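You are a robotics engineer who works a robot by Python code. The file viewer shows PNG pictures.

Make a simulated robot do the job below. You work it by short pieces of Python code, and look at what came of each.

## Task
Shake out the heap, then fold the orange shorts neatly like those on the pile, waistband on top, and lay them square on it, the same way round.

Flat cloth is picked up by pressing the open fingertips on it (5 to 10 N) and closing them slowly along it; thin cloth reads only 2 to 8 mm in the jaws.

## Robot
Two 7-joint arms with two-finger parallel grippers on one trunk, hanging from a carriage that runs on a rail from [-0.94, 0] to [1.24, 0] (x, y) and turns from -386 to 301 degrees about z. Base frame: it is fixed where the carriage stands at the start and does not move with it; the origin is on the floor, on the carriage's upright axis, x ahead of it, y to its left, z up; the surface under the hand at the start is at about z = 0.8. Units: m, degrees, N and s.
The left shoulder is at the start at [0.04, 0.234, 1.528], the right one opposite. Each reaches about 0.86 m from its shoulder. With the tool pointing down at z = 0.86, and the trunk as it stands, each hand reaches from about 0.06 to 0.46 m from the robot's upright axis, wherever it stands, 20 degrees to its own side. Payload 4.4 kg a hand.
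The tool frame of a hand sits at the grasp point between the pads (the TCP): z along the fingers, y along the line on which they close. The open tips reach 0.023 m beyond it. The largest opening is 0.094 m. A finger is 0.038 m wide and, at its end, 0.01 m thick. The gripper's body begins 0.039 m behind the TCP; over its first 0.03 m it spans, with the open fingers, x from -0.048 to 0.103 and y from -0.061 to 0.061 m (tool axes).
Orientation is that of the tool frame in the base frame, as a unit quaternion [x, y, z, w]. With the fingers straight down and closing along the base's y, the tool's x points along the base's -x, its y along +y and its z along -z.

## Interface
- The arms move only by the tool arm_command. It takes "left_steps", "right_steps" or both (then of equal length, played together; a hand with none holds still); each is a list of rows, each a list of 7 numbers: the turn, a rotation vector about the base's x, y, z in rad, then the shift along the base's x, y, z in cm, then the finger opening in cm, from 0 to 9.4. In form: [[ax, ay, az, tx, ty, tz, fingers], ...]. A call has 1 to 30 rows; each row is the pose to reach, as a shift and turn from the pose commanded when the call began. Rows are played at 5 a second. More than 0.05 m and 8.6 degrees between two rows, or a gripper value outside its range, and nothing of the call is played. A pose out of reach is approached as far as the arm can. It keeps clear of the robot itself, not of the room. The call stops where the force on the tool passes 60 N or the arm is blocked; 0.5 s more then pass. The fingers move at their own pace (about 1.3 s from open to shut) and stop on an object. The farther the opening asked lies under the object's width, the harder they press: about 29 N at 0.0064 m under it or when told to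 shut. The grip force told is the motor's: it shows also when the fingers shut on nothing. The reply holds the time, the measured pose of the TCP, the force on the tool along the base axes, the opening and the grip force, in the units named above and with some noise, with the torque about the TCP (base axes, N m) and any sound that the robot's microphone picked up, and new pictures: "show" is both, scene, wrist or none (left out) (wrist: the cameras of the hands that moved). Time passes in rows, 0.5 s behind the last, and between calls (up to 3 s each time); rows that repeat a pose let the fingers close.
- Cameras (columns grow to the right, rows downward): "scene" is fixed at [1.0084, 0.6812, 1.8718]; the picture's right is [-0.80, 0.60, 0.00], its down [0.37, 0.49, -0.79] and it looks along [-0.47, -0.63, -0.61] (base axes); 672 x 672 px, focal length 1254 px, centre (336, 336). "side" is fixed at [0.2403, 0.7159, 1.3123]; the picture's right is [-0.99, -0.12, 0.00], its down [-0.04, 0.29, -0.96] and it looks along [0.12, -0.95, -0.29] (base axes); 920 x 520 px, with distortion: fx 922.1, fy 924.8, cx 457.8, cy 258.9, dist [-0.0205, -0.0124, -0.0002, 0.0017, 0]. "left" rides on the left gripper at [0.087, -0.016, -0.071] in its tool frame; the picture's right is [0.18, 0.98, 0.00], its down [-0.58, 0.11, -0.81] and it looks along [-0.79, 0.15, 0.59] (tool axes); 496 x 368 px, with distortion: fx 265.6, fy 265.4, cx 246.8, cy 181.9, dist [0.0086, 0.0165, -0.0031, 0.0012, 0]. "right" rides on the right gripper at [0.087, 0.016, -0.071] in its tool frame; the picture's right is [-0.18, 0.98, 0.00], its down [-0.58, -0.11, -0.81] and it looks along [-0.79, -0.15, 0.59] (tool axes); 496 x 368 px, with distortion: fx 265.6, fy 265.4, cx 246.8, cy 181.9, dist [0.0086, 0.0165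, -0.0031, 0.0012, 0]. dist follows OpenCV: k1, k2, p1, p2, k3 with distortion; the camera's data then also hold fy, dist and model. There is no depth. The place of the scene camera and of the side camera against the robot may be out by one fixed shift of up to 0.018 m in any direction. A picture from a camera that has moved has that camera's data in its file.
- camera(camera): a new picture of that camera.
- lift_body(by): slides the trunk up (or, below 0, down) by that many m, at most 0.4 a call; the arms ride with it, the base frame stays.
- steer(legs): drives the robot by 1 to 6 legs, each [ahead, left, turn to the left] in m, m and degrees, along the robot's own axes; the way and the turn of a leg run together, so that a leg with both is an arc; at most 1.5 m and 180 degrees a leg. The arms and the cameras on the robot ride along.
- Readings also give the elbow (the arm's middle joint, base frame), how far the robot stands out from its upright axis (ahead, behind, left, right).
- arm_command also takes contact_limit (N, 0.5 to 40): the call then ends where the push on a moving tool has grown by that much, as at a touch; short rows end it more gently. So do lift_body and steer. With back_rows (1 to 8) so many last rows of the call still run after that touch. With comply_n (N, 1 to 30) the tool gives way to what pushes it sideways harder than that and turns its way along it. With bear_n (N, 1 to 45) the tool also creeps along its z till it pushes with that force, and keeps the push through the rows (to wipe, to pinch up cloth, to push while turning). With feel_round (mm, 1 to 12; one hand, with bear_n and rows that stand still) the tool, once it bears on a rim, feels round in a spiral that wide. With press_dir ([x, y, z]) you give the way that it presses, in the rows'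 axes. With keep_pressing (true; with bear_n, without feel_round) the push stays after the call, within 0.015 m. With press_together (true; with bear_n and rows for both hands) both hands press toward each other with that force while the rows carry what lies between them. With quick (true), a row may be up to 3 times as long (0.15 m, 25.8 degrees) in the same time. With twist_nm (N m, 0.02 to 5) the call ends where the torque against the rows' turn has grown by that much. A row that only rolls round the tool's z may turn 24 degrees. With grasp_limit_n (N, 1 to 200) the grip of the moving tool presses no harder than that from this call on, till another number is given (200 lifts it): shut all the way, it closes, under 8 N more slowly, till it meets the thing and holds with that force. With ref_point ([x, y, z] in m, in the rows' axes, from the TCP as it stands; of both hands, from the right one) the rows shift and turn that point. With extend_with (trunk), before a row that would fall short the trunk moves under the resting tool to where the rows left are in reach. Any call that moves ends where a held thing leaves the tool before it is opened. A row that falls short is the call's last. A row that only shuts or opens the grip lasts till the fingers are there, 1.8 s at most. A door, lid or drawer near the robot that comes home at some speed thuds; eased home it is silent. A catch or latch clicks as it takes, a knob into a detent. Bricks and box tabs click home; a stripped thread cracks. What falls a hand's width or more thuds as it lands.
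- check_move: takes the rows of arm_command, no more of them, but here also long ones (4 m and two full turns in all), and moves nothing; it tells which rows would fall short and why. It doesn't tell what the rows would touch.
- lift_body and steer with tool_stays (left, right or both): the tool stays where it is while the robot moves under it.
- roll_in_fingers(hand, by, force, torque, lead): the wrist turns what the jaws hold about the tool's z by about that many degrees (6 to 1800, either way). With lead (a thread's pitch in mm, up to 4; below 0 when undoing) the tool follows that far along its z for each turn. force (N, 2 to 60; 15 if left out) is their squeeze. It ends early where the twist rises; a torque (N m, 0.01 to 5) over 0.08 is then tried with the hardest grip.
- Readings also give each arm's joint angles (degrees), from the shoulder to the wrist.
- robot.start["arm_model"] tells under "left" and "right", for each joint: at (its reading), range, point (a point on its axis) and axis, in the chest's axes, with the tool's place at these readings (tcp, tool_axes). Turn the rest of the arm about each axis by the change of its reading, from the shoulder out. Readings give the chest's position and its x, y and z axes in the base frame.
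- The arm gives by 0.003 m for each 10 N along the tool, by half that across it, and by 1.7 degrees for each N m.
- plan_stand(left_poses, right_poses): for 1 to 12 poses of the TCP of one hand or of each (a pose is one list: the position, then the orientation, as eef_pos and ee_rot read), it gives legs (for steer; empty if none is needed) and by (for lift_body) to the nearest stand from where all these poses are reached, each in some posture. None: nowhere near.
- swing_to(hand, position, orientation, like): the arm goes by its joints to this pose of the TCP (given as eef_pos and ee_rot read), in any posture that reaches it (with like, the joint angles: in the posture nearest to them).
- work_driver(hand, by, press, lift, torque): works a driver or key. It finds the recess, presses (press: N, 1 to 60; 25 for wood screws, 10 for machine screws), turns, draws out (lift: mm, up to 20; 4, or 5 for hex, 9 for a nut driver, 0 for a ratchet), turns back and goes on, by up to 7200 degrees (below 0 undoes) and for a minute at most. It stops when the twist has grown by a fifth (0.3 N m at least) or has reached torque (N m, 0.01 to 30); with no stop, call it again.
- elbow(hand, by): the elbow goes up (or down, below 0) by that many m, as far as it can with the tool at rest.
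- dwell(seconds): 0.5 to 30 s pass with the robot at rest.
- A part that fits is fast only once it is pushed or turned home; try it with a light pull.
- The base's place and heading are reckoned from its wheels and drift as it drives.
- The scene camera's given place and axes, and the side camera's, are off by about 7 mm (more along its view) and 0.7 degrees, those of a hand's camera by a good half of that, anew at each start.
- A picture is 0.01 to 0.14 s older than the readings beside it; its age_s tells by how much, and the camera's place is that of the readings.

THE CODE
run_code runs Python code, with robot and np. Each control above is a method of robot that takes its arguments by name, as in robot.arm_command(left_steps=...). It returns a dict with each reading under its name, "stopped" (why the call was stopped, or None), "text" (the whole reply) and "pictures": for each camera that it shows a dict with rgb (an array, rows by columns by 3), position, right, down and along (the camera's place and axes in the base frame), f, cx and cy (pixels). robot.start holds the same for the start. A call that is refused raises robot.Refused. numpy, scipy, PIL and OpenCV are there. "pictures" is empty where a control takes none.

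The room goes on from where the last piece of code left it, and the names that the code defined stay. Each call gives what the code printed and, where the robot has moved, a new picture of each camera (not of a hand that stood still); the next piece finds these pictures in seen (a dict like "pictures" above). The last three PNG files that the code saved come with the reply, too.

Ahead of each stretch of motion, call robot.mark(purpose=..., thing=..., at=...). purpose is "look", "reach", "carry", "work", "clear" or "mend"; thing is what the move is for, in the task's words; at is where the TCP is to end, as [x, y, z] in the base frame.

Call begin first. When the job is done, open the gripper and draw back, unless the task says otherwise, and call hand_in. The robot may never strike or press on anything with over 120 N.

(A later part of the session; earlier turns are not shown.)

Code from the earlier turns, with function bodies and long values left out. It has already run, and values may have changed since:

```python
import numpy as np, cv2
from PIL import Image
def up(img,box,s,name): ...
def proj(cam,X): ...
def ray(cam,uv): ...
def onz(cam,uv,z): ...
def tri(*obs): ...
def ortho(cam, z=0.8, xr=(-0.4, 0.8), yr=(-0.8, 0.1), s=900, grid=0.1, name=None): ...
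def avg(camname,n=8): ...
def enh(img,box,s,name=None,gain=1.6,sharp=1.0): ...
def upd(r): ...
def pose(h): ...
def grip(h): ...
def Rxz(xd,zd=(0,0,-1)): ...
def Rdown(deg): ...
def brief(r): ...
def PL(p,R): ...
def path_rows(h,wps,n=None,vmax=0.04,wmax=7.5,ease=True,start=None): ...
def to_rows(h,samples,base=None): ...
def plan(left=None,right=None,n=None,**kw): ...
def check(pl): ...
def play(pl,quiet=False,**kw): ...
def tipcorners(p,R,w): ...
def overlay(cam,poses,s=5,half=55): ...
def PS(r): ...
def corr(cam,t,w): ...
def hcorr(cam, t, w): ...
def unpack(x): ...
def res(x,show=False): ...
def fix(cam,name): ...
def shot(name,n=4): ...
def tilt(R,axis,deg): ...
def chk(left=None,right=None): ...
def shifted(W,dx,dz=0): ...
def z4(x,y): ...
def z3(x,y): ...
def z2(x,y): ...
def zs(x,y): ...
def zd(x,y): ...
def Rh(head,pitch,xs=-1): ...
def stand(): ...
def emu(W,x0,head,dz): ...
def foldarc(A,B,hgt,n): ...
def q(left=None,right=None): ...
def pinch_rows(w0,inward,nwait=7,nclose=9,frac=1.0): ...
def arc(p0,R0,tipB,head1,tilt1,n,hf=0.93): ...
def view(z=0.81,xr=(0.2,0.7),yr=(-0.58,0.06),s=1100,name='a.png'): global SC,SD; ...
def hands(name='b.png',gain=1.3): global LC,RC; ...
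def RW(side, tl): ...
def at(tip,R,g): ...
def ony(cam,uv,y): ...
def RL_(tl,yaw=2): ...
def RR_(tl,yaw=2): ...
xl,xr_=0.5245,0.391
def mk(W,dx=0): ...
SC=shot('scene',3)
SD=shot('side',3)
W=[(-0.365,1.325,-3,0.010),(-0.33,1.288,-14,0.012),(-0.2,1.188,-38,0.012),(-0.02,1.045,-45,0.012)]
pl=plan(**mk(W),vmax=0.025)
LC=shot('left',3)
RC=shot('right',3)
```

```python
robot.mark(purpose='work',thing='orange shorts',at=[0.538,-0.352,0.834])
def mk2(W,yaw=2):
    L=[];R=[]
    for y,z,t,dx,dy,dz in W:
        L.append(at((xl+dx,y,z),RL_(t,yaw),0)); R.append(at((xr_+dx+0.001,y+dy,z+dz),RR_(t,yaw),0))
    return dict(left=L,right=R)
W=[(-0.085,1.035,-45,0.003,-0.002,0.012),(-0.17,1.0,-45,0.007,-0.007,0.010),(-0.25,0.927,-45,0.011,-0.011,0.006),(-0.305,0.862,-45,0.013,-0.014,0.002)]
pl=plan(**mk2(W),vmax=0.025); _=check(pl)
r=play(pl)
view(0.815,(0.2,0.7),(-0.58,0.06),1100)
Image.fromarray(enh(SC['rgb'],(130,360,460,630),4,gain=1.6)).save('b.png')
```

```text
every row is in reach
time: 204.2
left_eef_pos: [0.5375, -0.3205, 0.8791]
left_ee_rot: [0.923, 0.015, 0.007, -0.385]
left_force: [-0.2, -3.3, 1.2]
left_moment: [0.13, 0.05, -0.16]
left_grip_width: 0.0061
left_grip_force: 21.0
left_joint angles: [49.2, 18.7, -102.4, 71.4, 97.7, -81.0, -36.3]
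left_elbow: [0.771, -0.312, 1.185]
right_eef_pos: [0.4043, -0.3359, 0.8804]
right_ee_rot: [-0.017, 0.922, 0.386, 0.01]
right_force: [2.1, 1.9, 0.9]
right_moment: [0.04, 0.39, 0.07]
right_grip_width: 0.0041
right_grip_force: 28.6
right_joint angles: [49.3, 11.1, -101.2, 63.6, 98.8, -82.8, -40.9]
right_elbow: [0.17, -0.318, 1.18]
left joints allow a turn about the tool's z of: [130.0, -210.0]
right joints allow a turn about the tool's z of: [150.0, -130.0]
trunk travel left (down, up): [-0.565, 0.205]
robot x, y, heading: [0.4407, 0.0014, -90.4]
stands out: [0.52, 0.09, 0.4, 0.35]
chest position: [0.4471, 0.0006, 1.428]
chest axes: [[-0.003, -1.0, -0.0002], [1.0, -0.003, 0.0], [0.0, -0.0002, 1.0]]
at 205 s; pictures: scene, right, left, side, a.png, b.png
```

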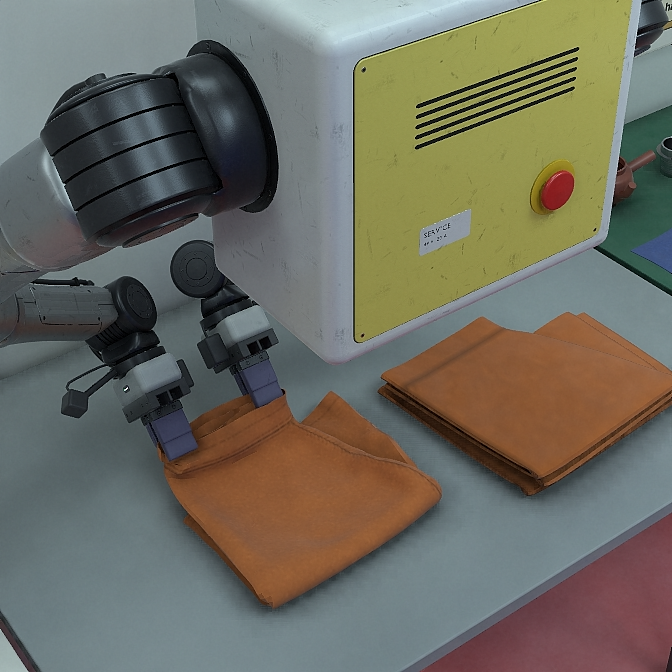

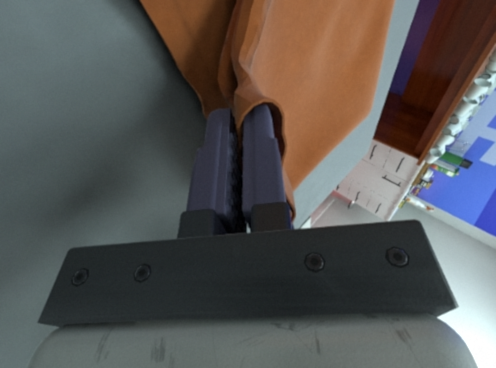

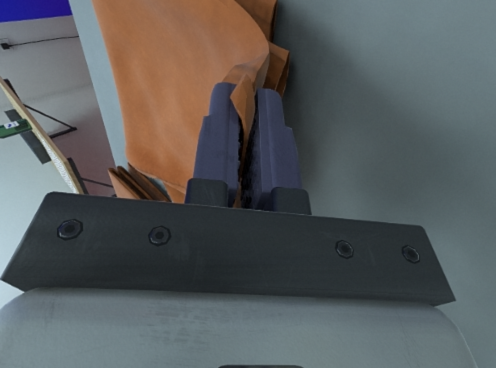

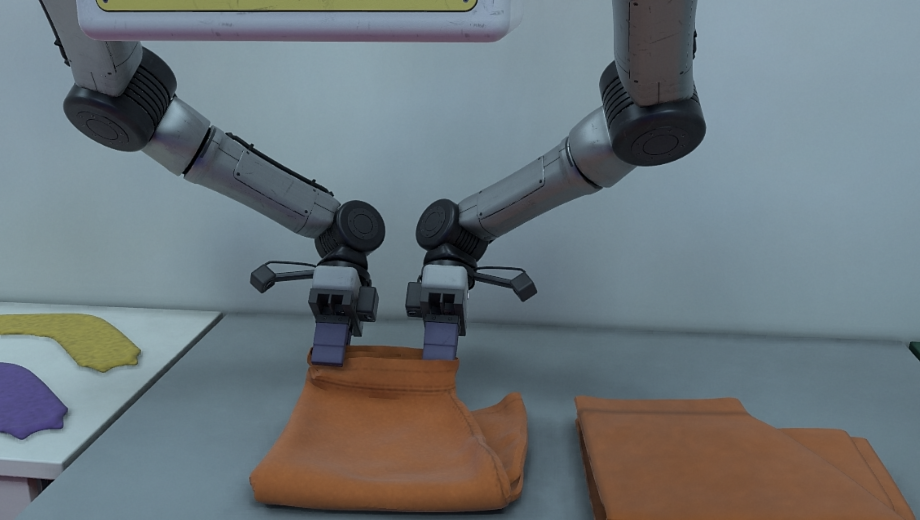

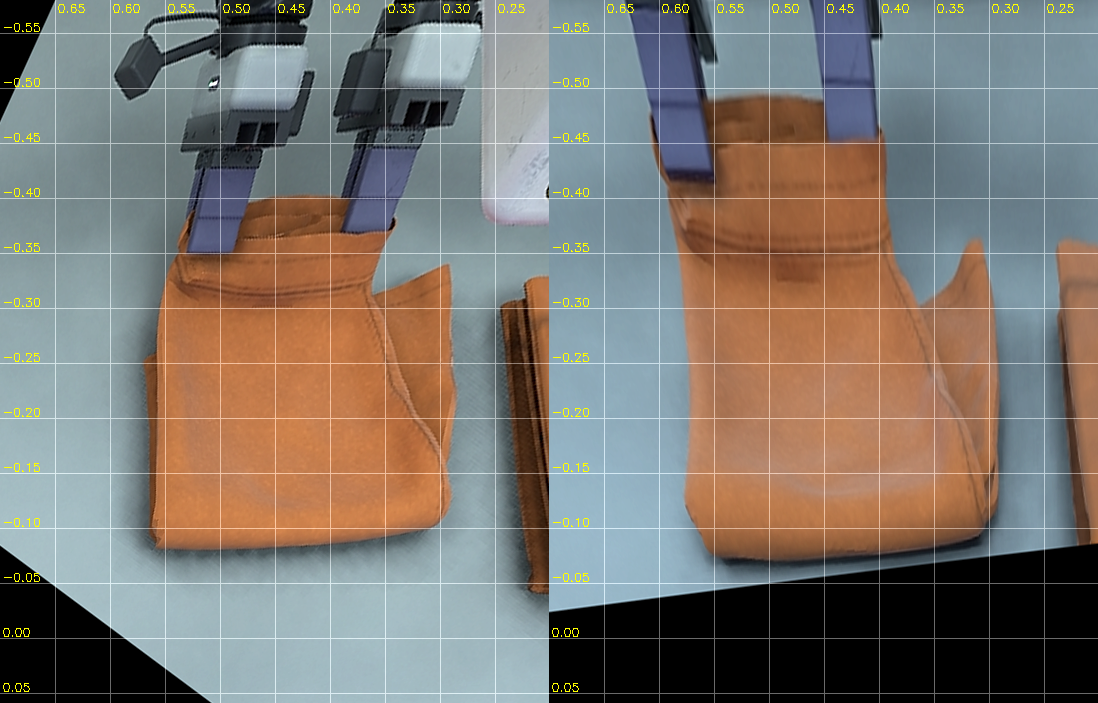

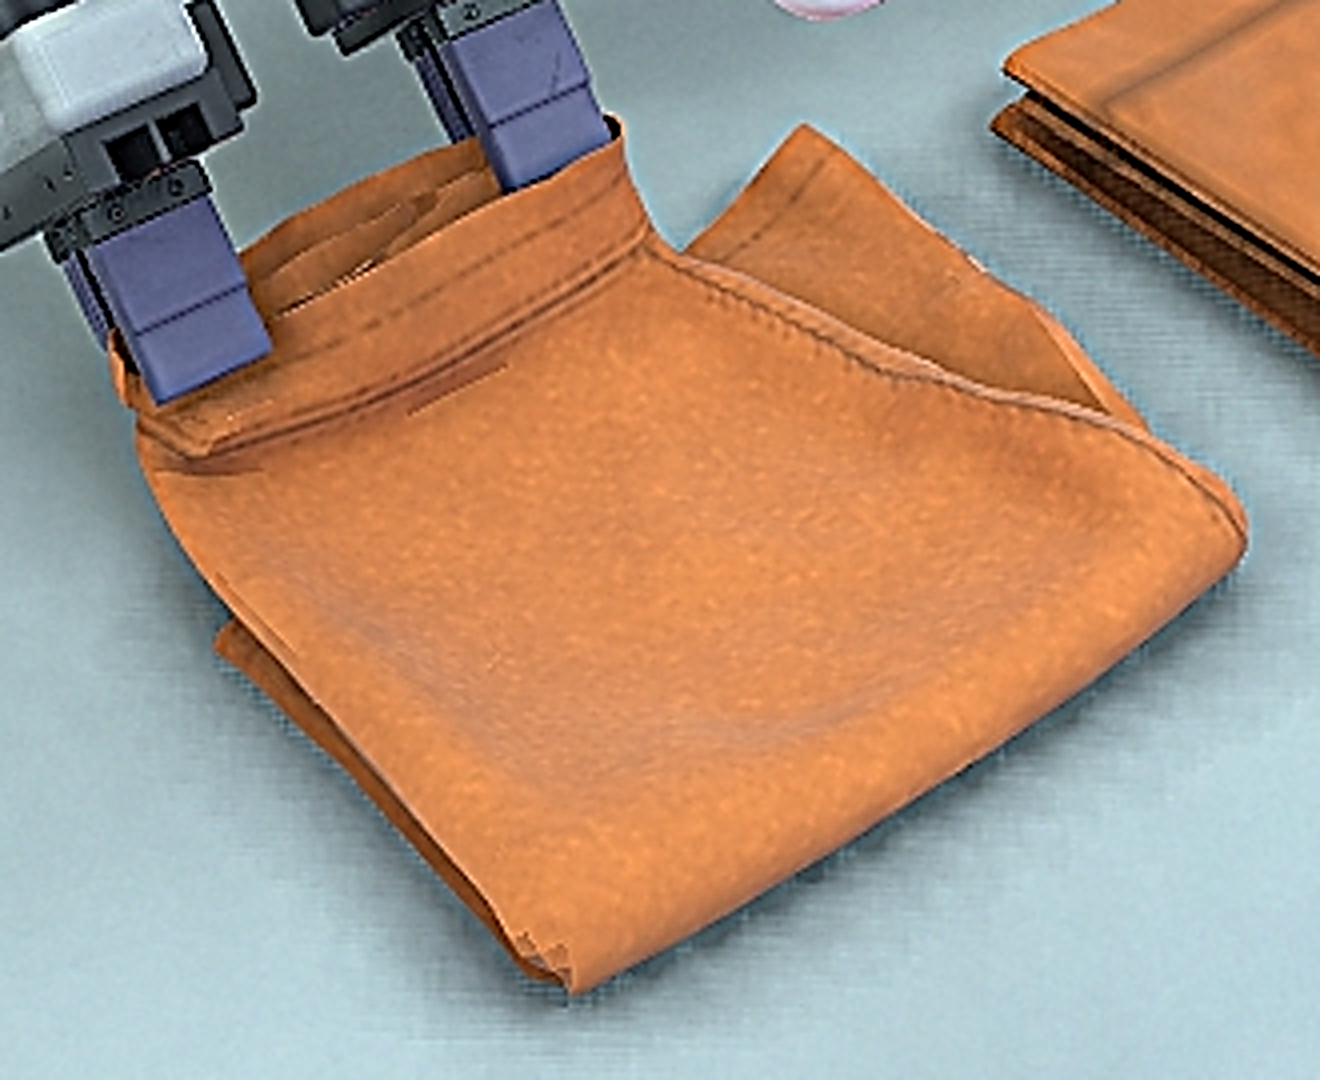

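```python
def pair(W,yaw=3):
    L=[];R=[]
    for y,z,t,g in W:
        L.append(at((0.5385,y,z),RL_(t,yaw),g)); R.append(at((0.406,y-0.015,z),RR_(t,yaw),g))
    return dict(left=L,right=R)
pa=plan(**pair([(-0.337,0.823,-45,0)]),n=4)
o=pair([(-0.337,0.823,-45,0.012),(-0.337,0.824,-45,0.02),(-0.338,0.824,-45,0.02),(-0.340,0.824,-45,0.02)])
Wb=pair([(-0.372,0.828,-38,0.02),(-0.385,0.86,-28,0.025),(-0.34,0.93,-12,0.04)])
pb={h:o[h]+path_rows(h,Wb[h],n=12,start=o[h][-1]) for h in o}
_=check({h:pa[h]+pb[h] for h in pa})
r=play(pa,quiet=True); print(r['left_force'],r['right_force'],r['stopped'])
robot.mark(purpose='clear',thing='orange shorts',at=[0.5385,-0.345,0.952])
r=play(pb)
view(0.815,(0.2,0.7),(-0.58,0.06),1100)
Image.fromarray(enh(SC['rgb'],(130,360,460,630),4,gain=1.6)).save('b.png')
```

```text
every row is in reach
[-0.9, -2.8, 2.5] [2.1, 2.2, 1.4] None
time: 213.1
left_eef_pos: [0.5385, -0.3452, 0.9528]
left_ee_rot: [0.995, 0.026, 0.003, -0.101]
left_force: [2.8, -4.5, -0.2]
left_moment: [0.54, 0.25, 0.0]
left_grip_width: 0.0401
left_grip_force: 0.1
left_joint angles: [60.3, 28.3, -107.6, 103.4, 67.0, -69.3, -5.0]
left_elbow: [0.832, -0.335, 1.25]
right_eef_pos: [0.4061, -0.3599, 0.9532]
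right_ee_rot: [-0.027, 0.994, 0.103, 0.003]
right_force: [1.1, -0.7, 0.0]
right_moment: [0.31, 0.02, 0.03]
right_grip_width: 0.0401
right_grip_force: 0.1
right_joint angles: [61.8, 20.0, -108.2, 96.8, 70.7, -69.1, -10.3]
right_elbow: [0.112, -0.353, 1.248]
left joints allow a turn about the tool's z of: [170.0, -230.0]
right joints allow a turn about the tool's z of: [240.0, -160.0]
trunk travel left (down, up): [-0.565, 0.205]
robot x, y, heading: [0.4406, 0.0014, -90.4]
stands out: [0.45, 0.09, 0.46, 0.41]
chest position: [0.4471, 0.0005, 1.4281]
chest axes: [[-0.003, -1.0, 0.0], [1.0, -0.003, -0.0001], [0.0001, 0.0, 1.0]]
at 213 s; pictures: scene, right, left, side, a.png, b.png
```

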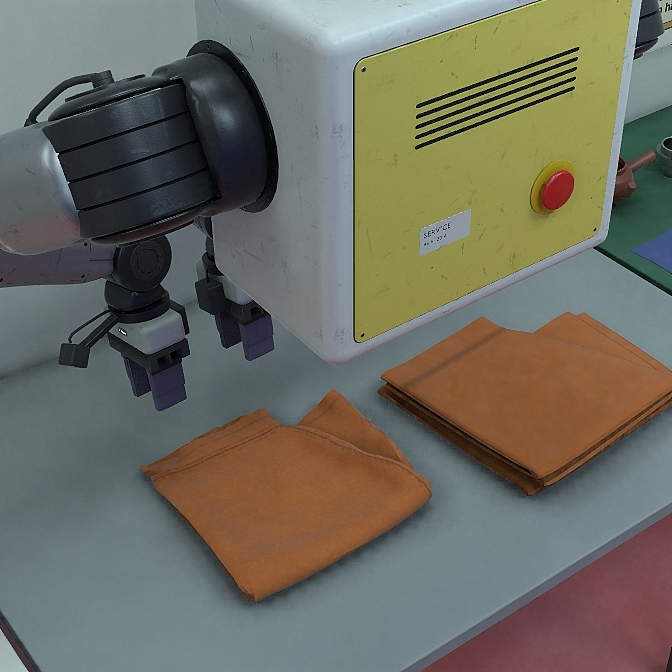

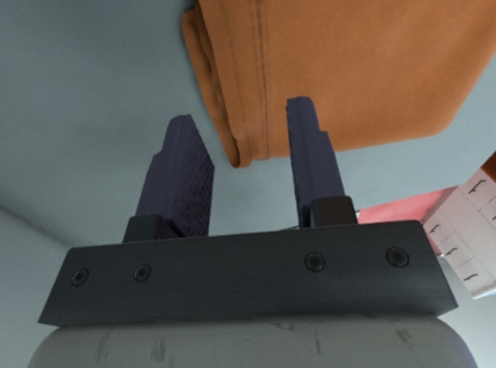

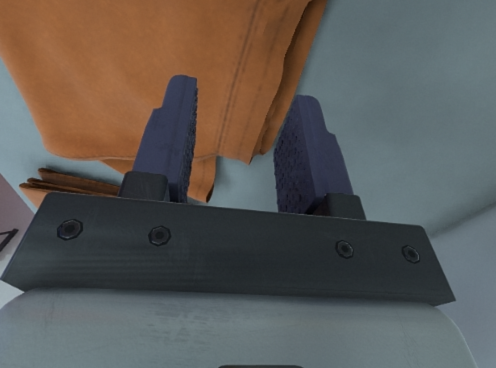

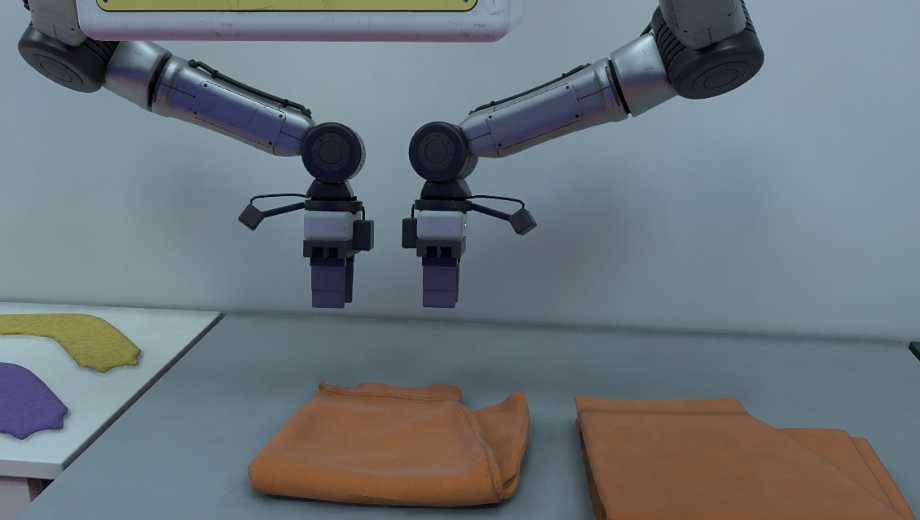

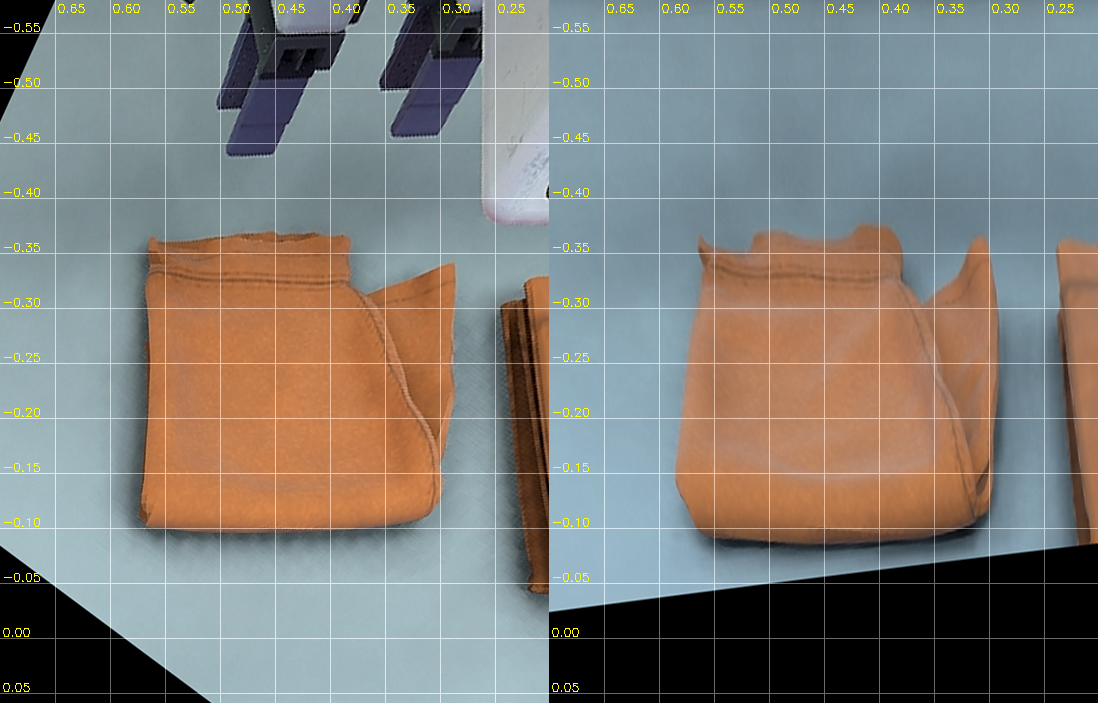

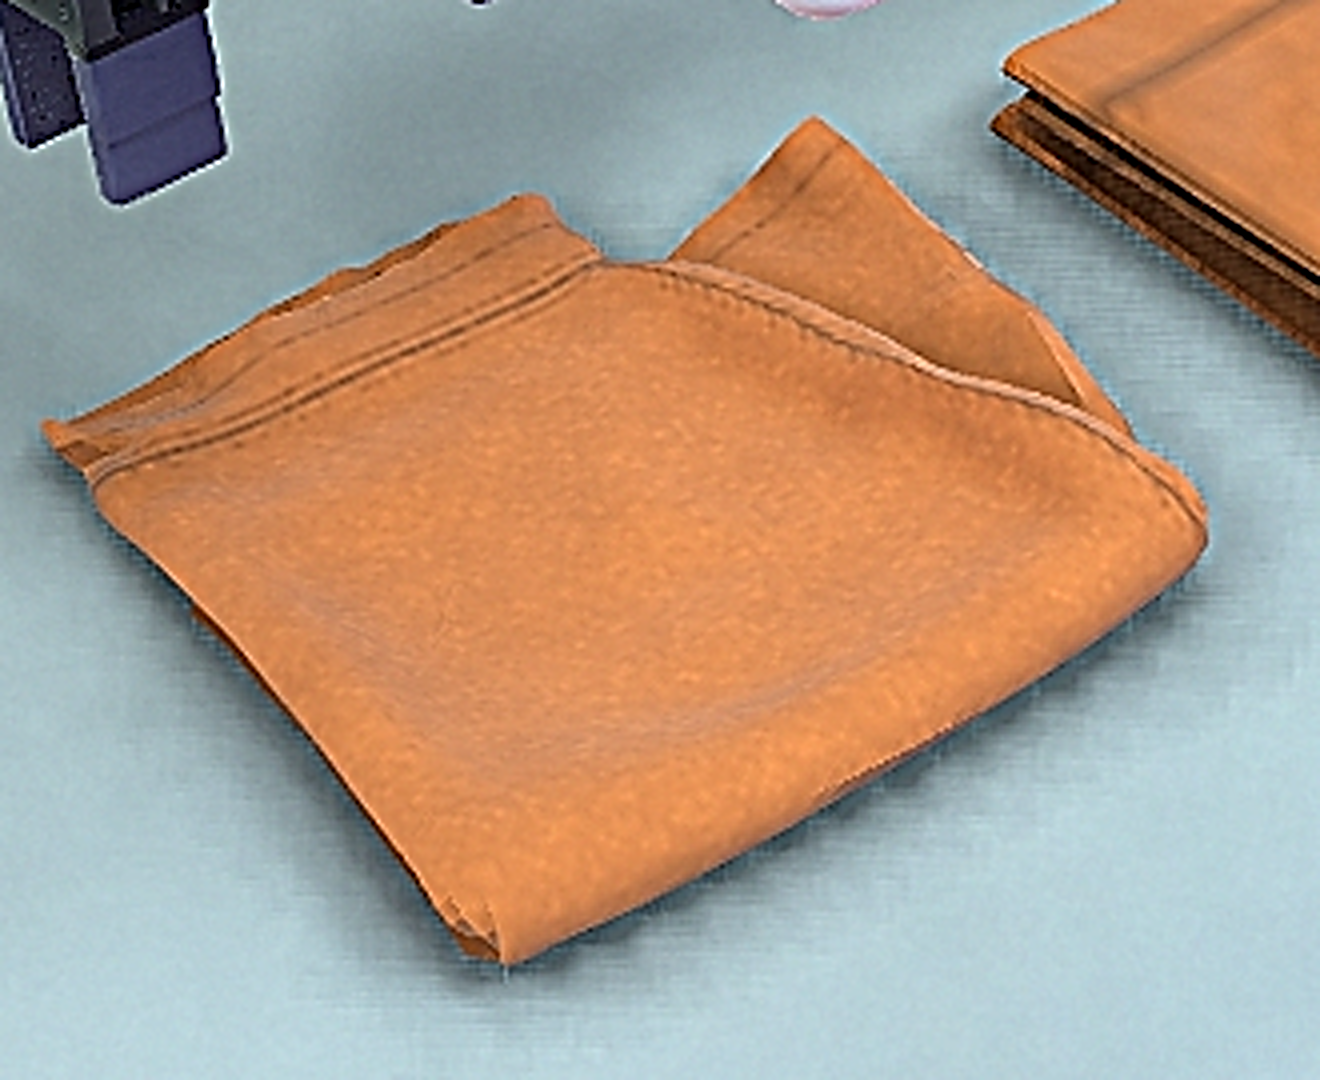

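```python
SC=shot('scene',5); SD=shot('side',5)
SCf,SDf=SC,SD
Image.fromarray(enh(SD['rgb'],(235,365,545,520),5,gain=1.7)).save('a.png')
Image.fromarray(enh(SC['rgb'],(360,290,672,510),5,gain=1.6)).save('b.png')
a=ortho(SC,z=0.84,xr=(-0.12,0.62),yr=(-0.42,0.04),s=1700,grid=0.05); b=ortho(SD,z=0.84,xr=(-0.12,0.62),yr=(-0.42,0.04),s=1700,grid=0.05)
Image.fromarray(np.clip(np.vstack([a,b])*1.4,0,255).astype(np.uint8)).save('c.png')
```

```text
at 213 s; pictures: a.png, b.png, c.png
```

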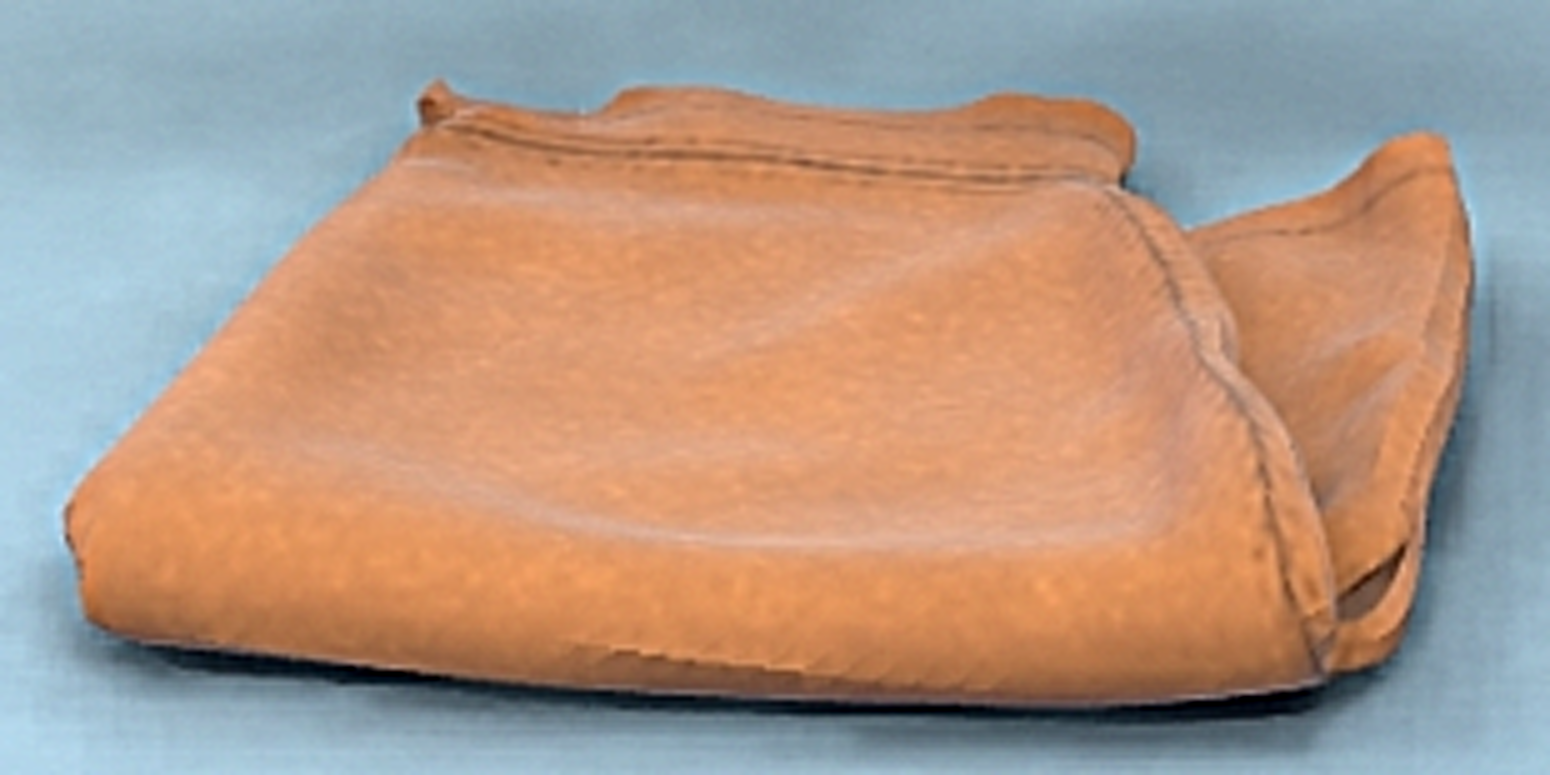

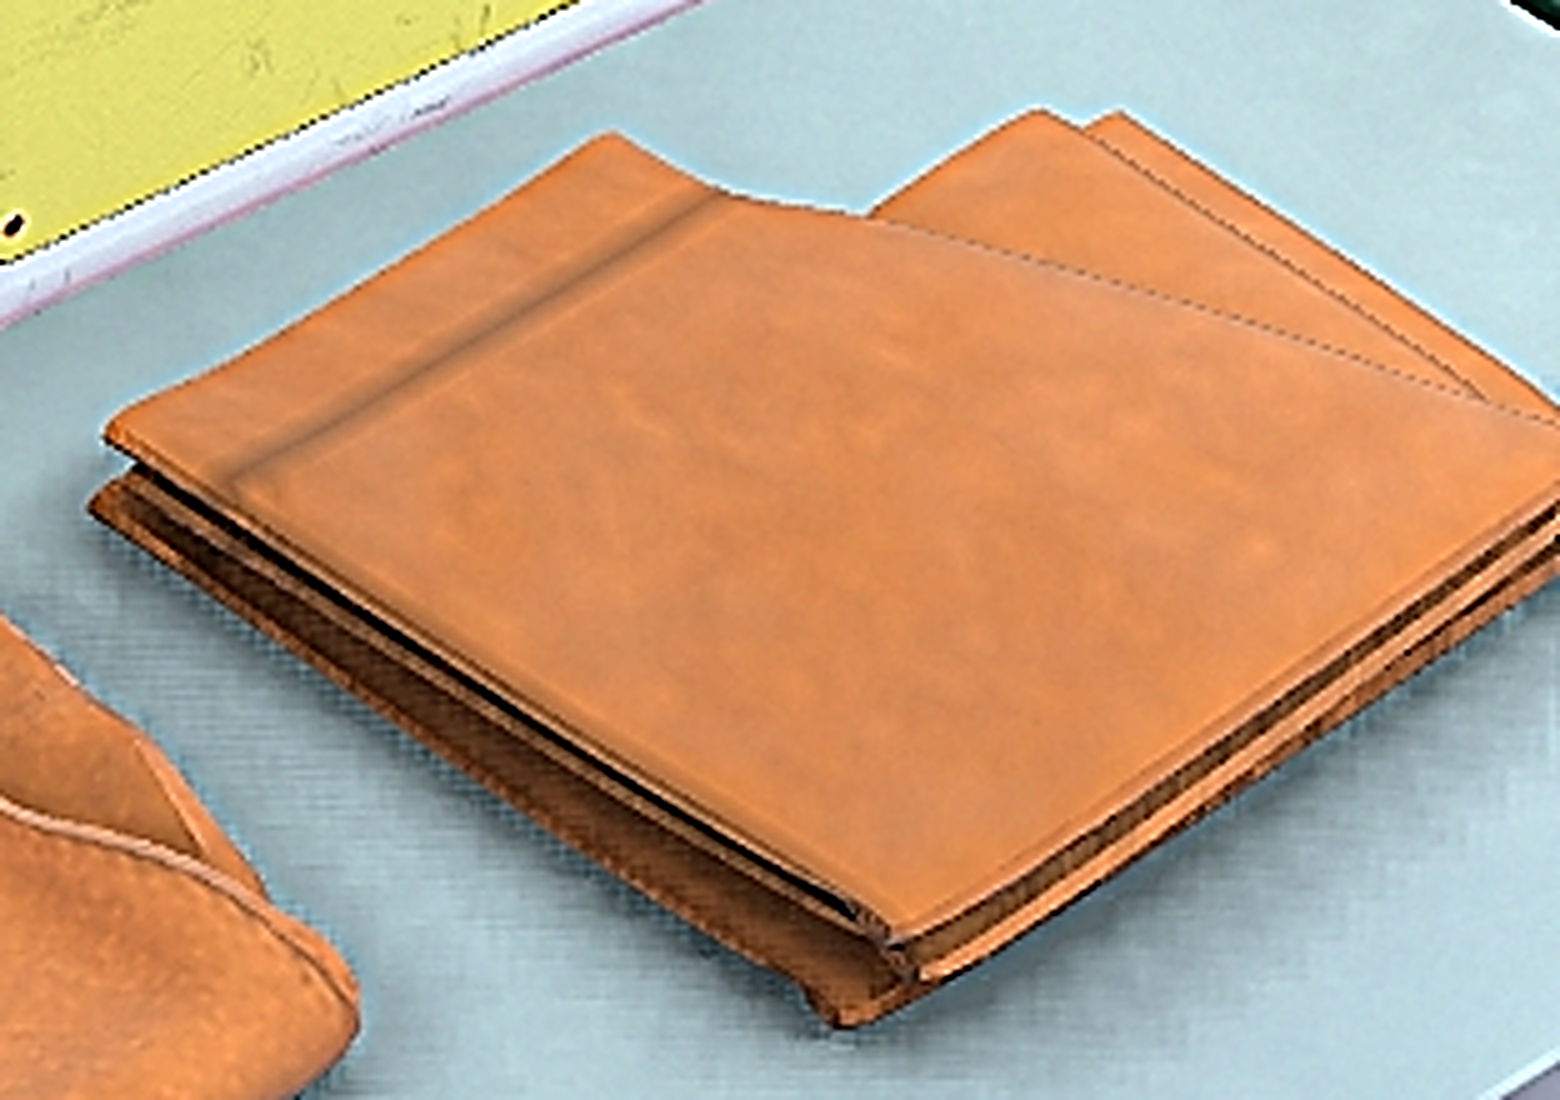

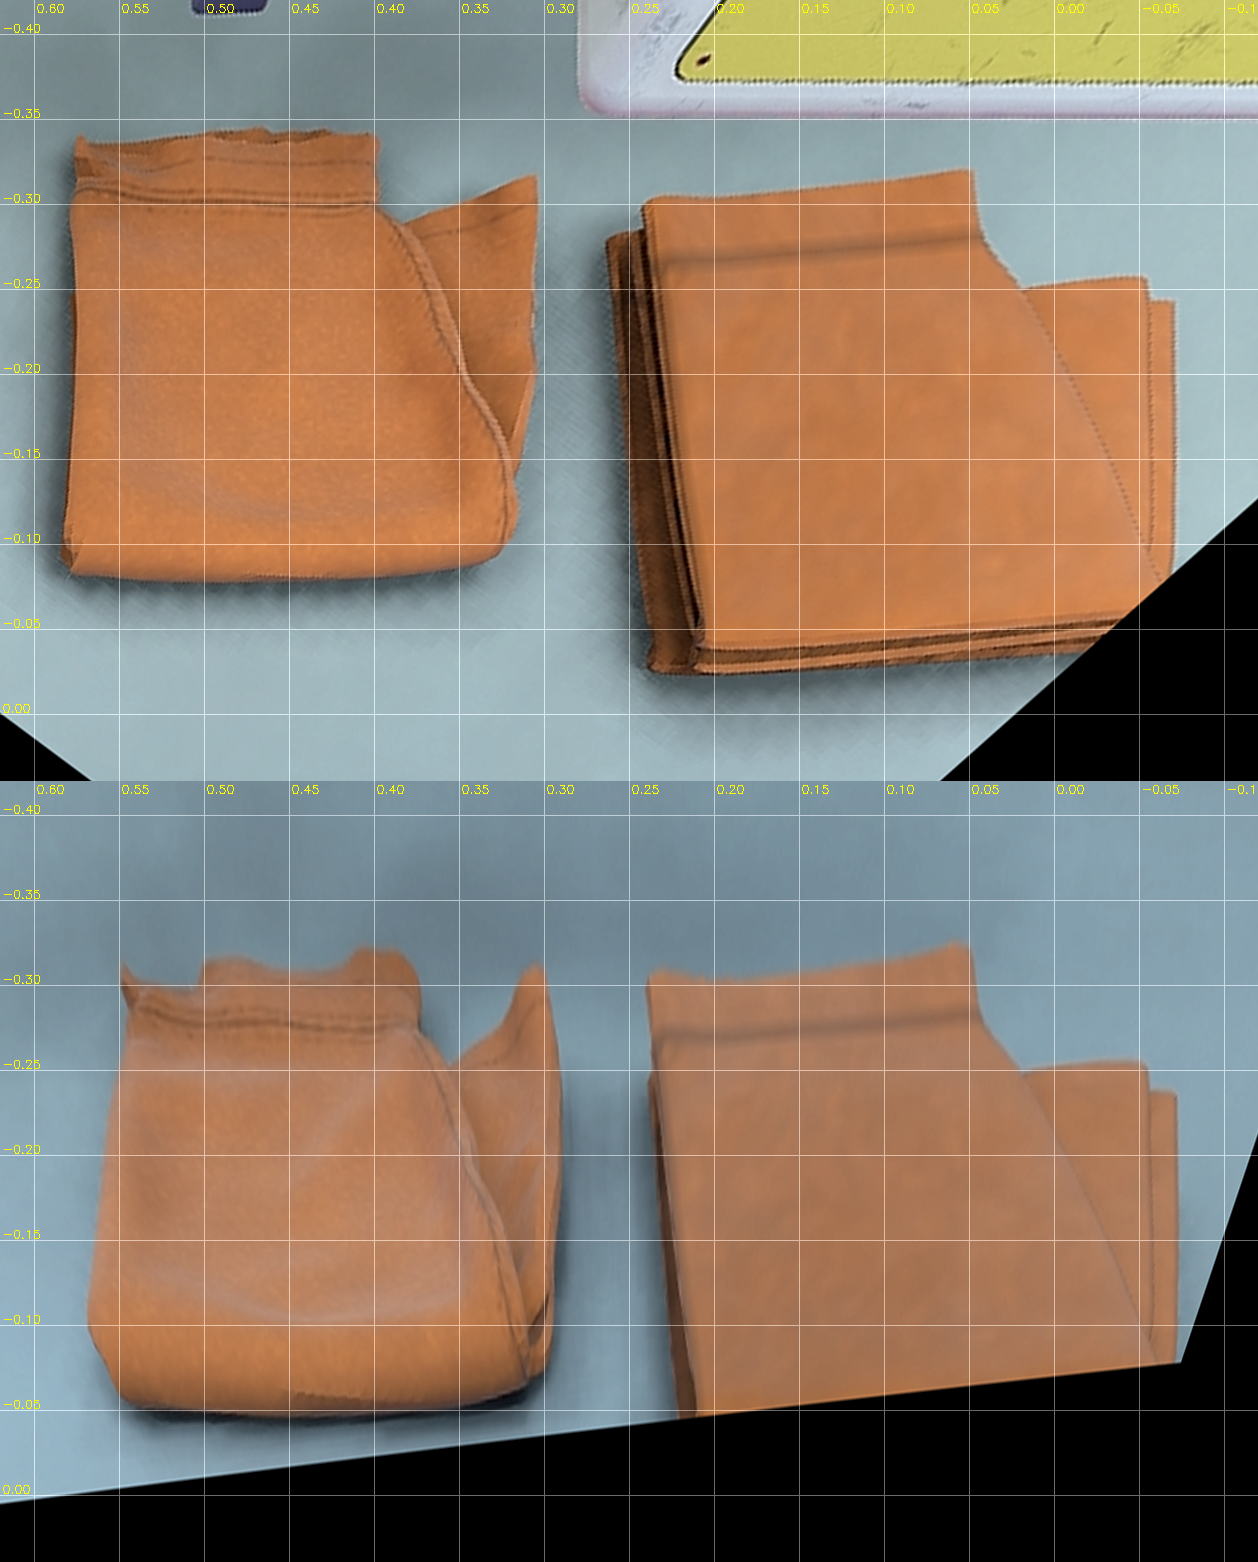

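```python
def grasp_pose(h,pin,t,w,yaw=2):
    R=RL_(t,yaw) if h=='left' else RR_(t,yaw)
    c=R.apply([0,1,0]); c=c if c[1]>0 else -c
    return at(np.array(pin)+c*w/2,R,w)
PIN={'left':np.array([0.530,-0.137,0.8145]),'right':np.array([0.357,-0.143,0.8145])}
up=np.array([0,0,1.0])
W_={h:[grasp_pose(h,PIN[h]+np.array([0,-0.05,0.085]),5,0.06),grasp_pose(h,PIN[h]+0.042*up,9,0.06)] for h in PIN}
pl=plan(**W_,vmax=0.035); _=check(pl)
# later poses, seen from this stand (same relative to the trunk as at the pile)
W2={h:W_[h]+[grasp_pose(h,PIN[h],9,0.06),grasp_pose(h,PIN[h],25,0.014),grasp_pose(h,PIN[h]+np.array([0,-0.05,0.07]),15,0.0),grasp_pose(h,PIN[h]+np.array([0.02,-0.2,0.29]),0,0.0),
     grasp_pose(h,PIN[h]+np.array([0.01,-0.1,0.18]),25,0.0),grasp_pose(h,PIN[h]+np.array([0,0.06,0.05]),60,0.0,6),grasp_pose(h,PIN[h]+np.array([0,0.11,0.06]),60,0.03,6)] for h in PIN}
_=check(plan(**W2))
robot.mark(purpose='reach',thing='orange shorts',at=[float(v) for v in grasp_pose('left',PIN['left'],9,0.06)[0]])
r=play(pl)
hands()
SC=shot('scene',3); SD=shot('side',3)
Image.fromarray(enh(SD['rgb'],(215,335,565,520),4,gain=1.7)).save('a.png')
Image.fromarray(enh(SC['rgb'],(130,380,480,630),4,gain=1.6)).save('c.png')
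```

```text
every row is in reach
every row is in reach
time: 215.8
left_eef_pos: [0.5299, -0.1041, 0.8745]
left_ee_rot: [0.997, 0.018, 0.0, 0.076]
left_force: [0.1, -3.4, 0.8]
left_moment: [0.41, -0.06, -0.1]
left_grip_width: 0.0609
left_grip_force: 0.1
left_joint angles: [35.1, 23.2, -125.2, 116.5, 9.4, -83.2, 33.5]
left_elbow: [0.805, -0.23, 1.128]
right_eef_pos: [0.3565, -0.1099, 0.8743]
right_ee_rot: [-0.018, 0.997, -0.078, -0.001]
right_force: [0.0, -1.6, 0.8]
right_moment: [0.41, -0.04, -0.08]
right_grip_width: 0.0609
right_grip_force: 0.0
right_joint angles: [37.8, 23.1, -127.7, 116.9, 10.0, -81.8, 31.1]
right_elbow: [0.088, -0.241, 1.137]
left joints allow a turn about the tool's z of: [230.0, -240.0]
right joints allow a turn about the tool's z of: [250.0, -220.0]
trunk travel left (down, up): [-0.565, 0.205]
robot x, y, heading: [0.4407, 0.0014, -90.4]
stands out: [0.32, 0.09, 0.43, 0.44]
chest position: [0.4471, 0.0005, 1.428]
chest axes: [[-0.003, -1.0, 0.0], [1.0, -0.003, 0.0], [0.0, 0.0, 1.0]]
at 216 s; pictures: scene, right, left, side, b.png, a.png, c.png
```

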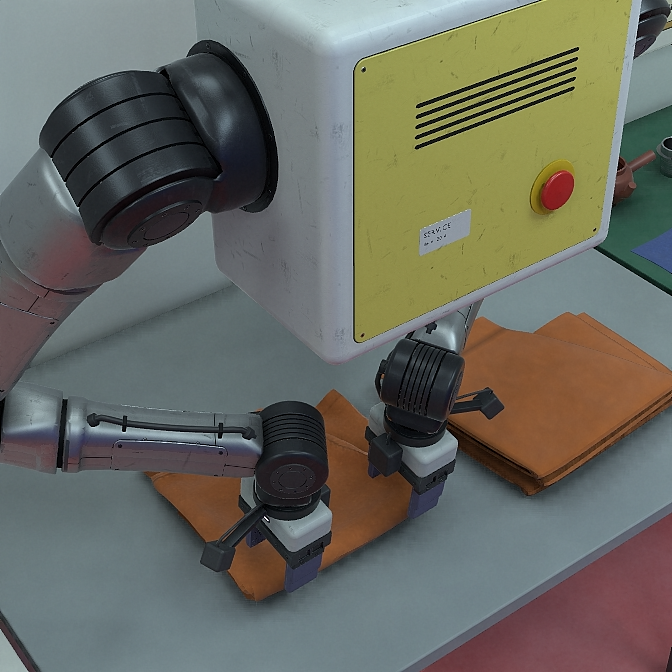

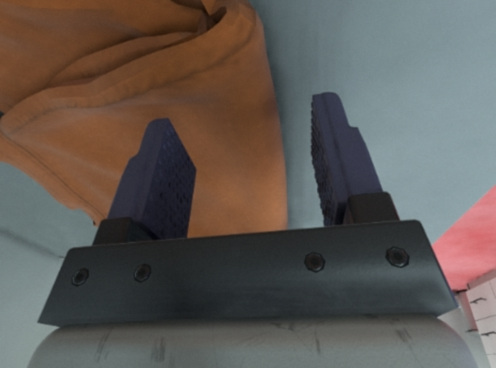

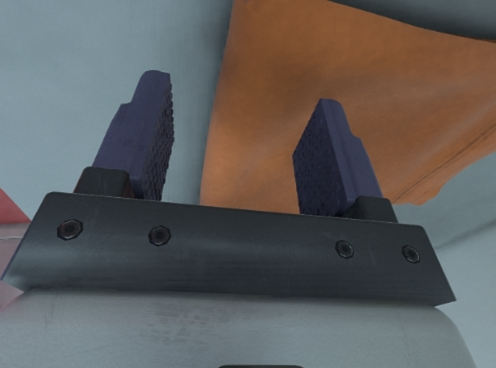

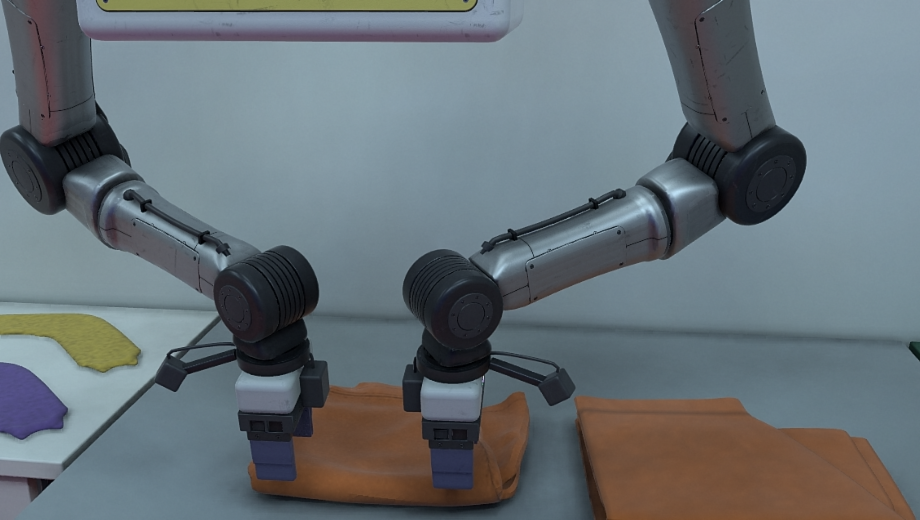

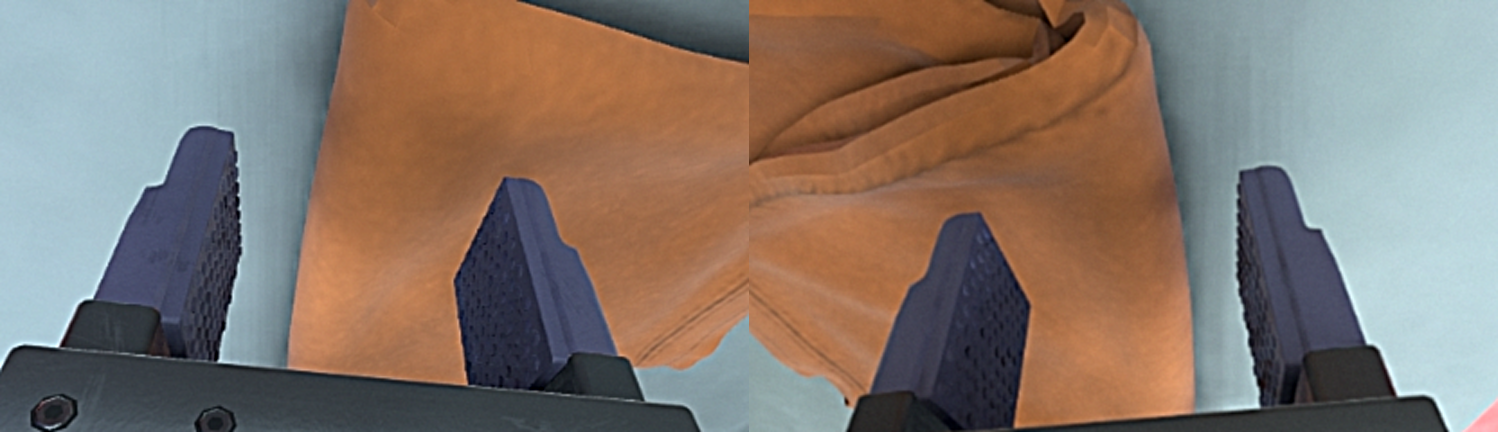

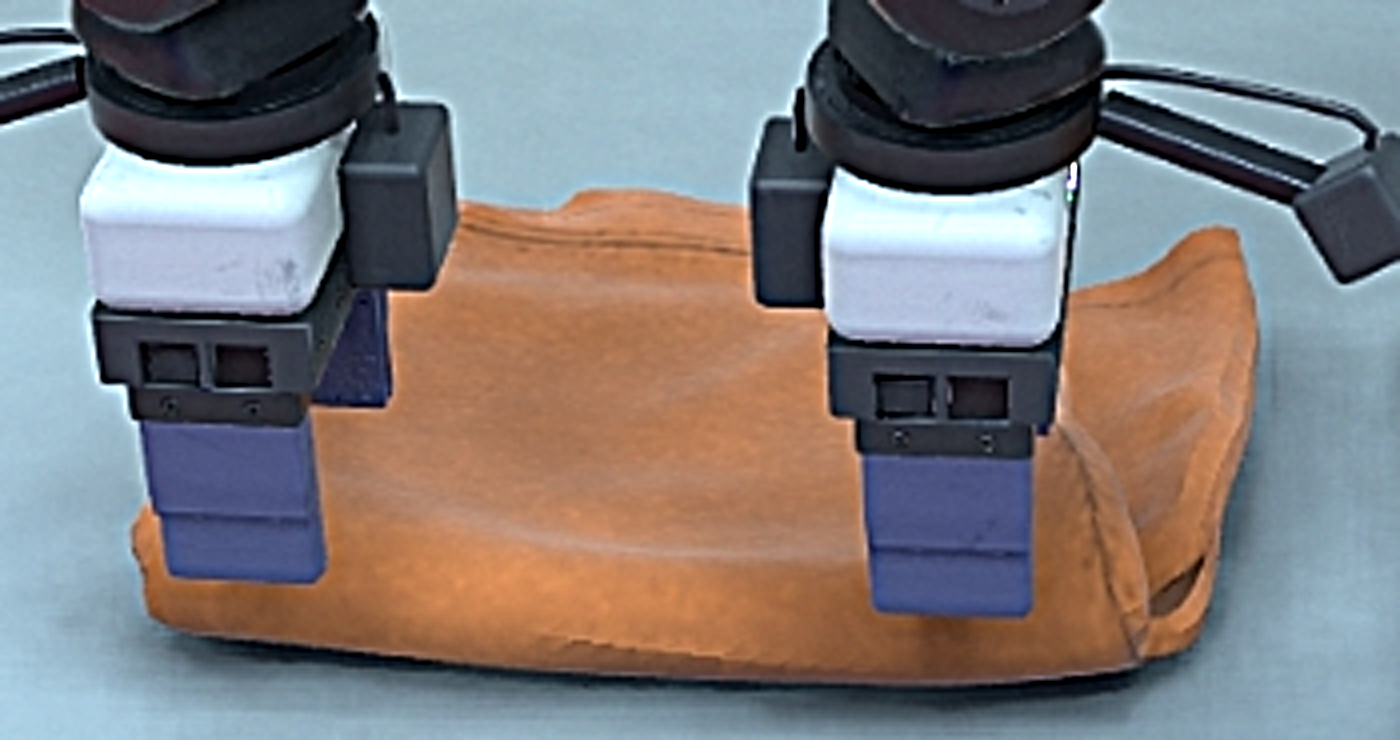

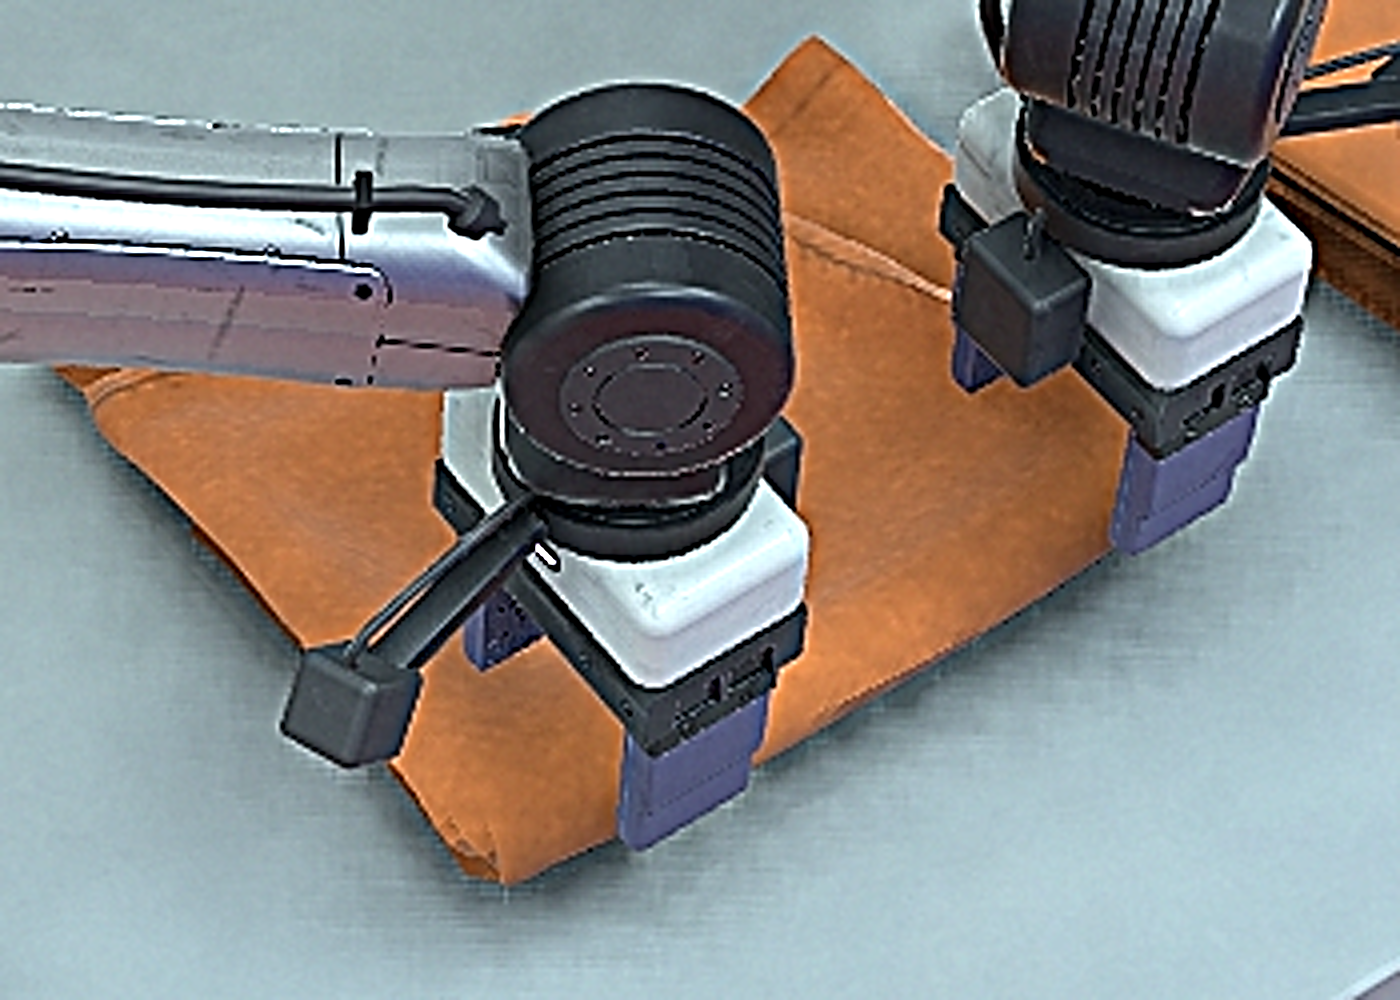

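```python
Image.fromarray(enh(RC['rgb'],(0,0,300,170),5,gain=1.7)).save('a.png')
a=ortho(LC,z=0.82,xr=(0.28,0.60),yr=(-0.2,-0.05),s=3500,grid=0.02); b=ortho(RC,z=0.82,xr=(0.28,0.60),yr=(-0.2,-0.05),s=3500,grid=0.02)
Image.fromarray(np.clip(np.vstack([a,b])*1.4,0,255).astype(np.uint8)).save('b.png')
```

```text
at 216 s; pictures: a.png, b.png
```

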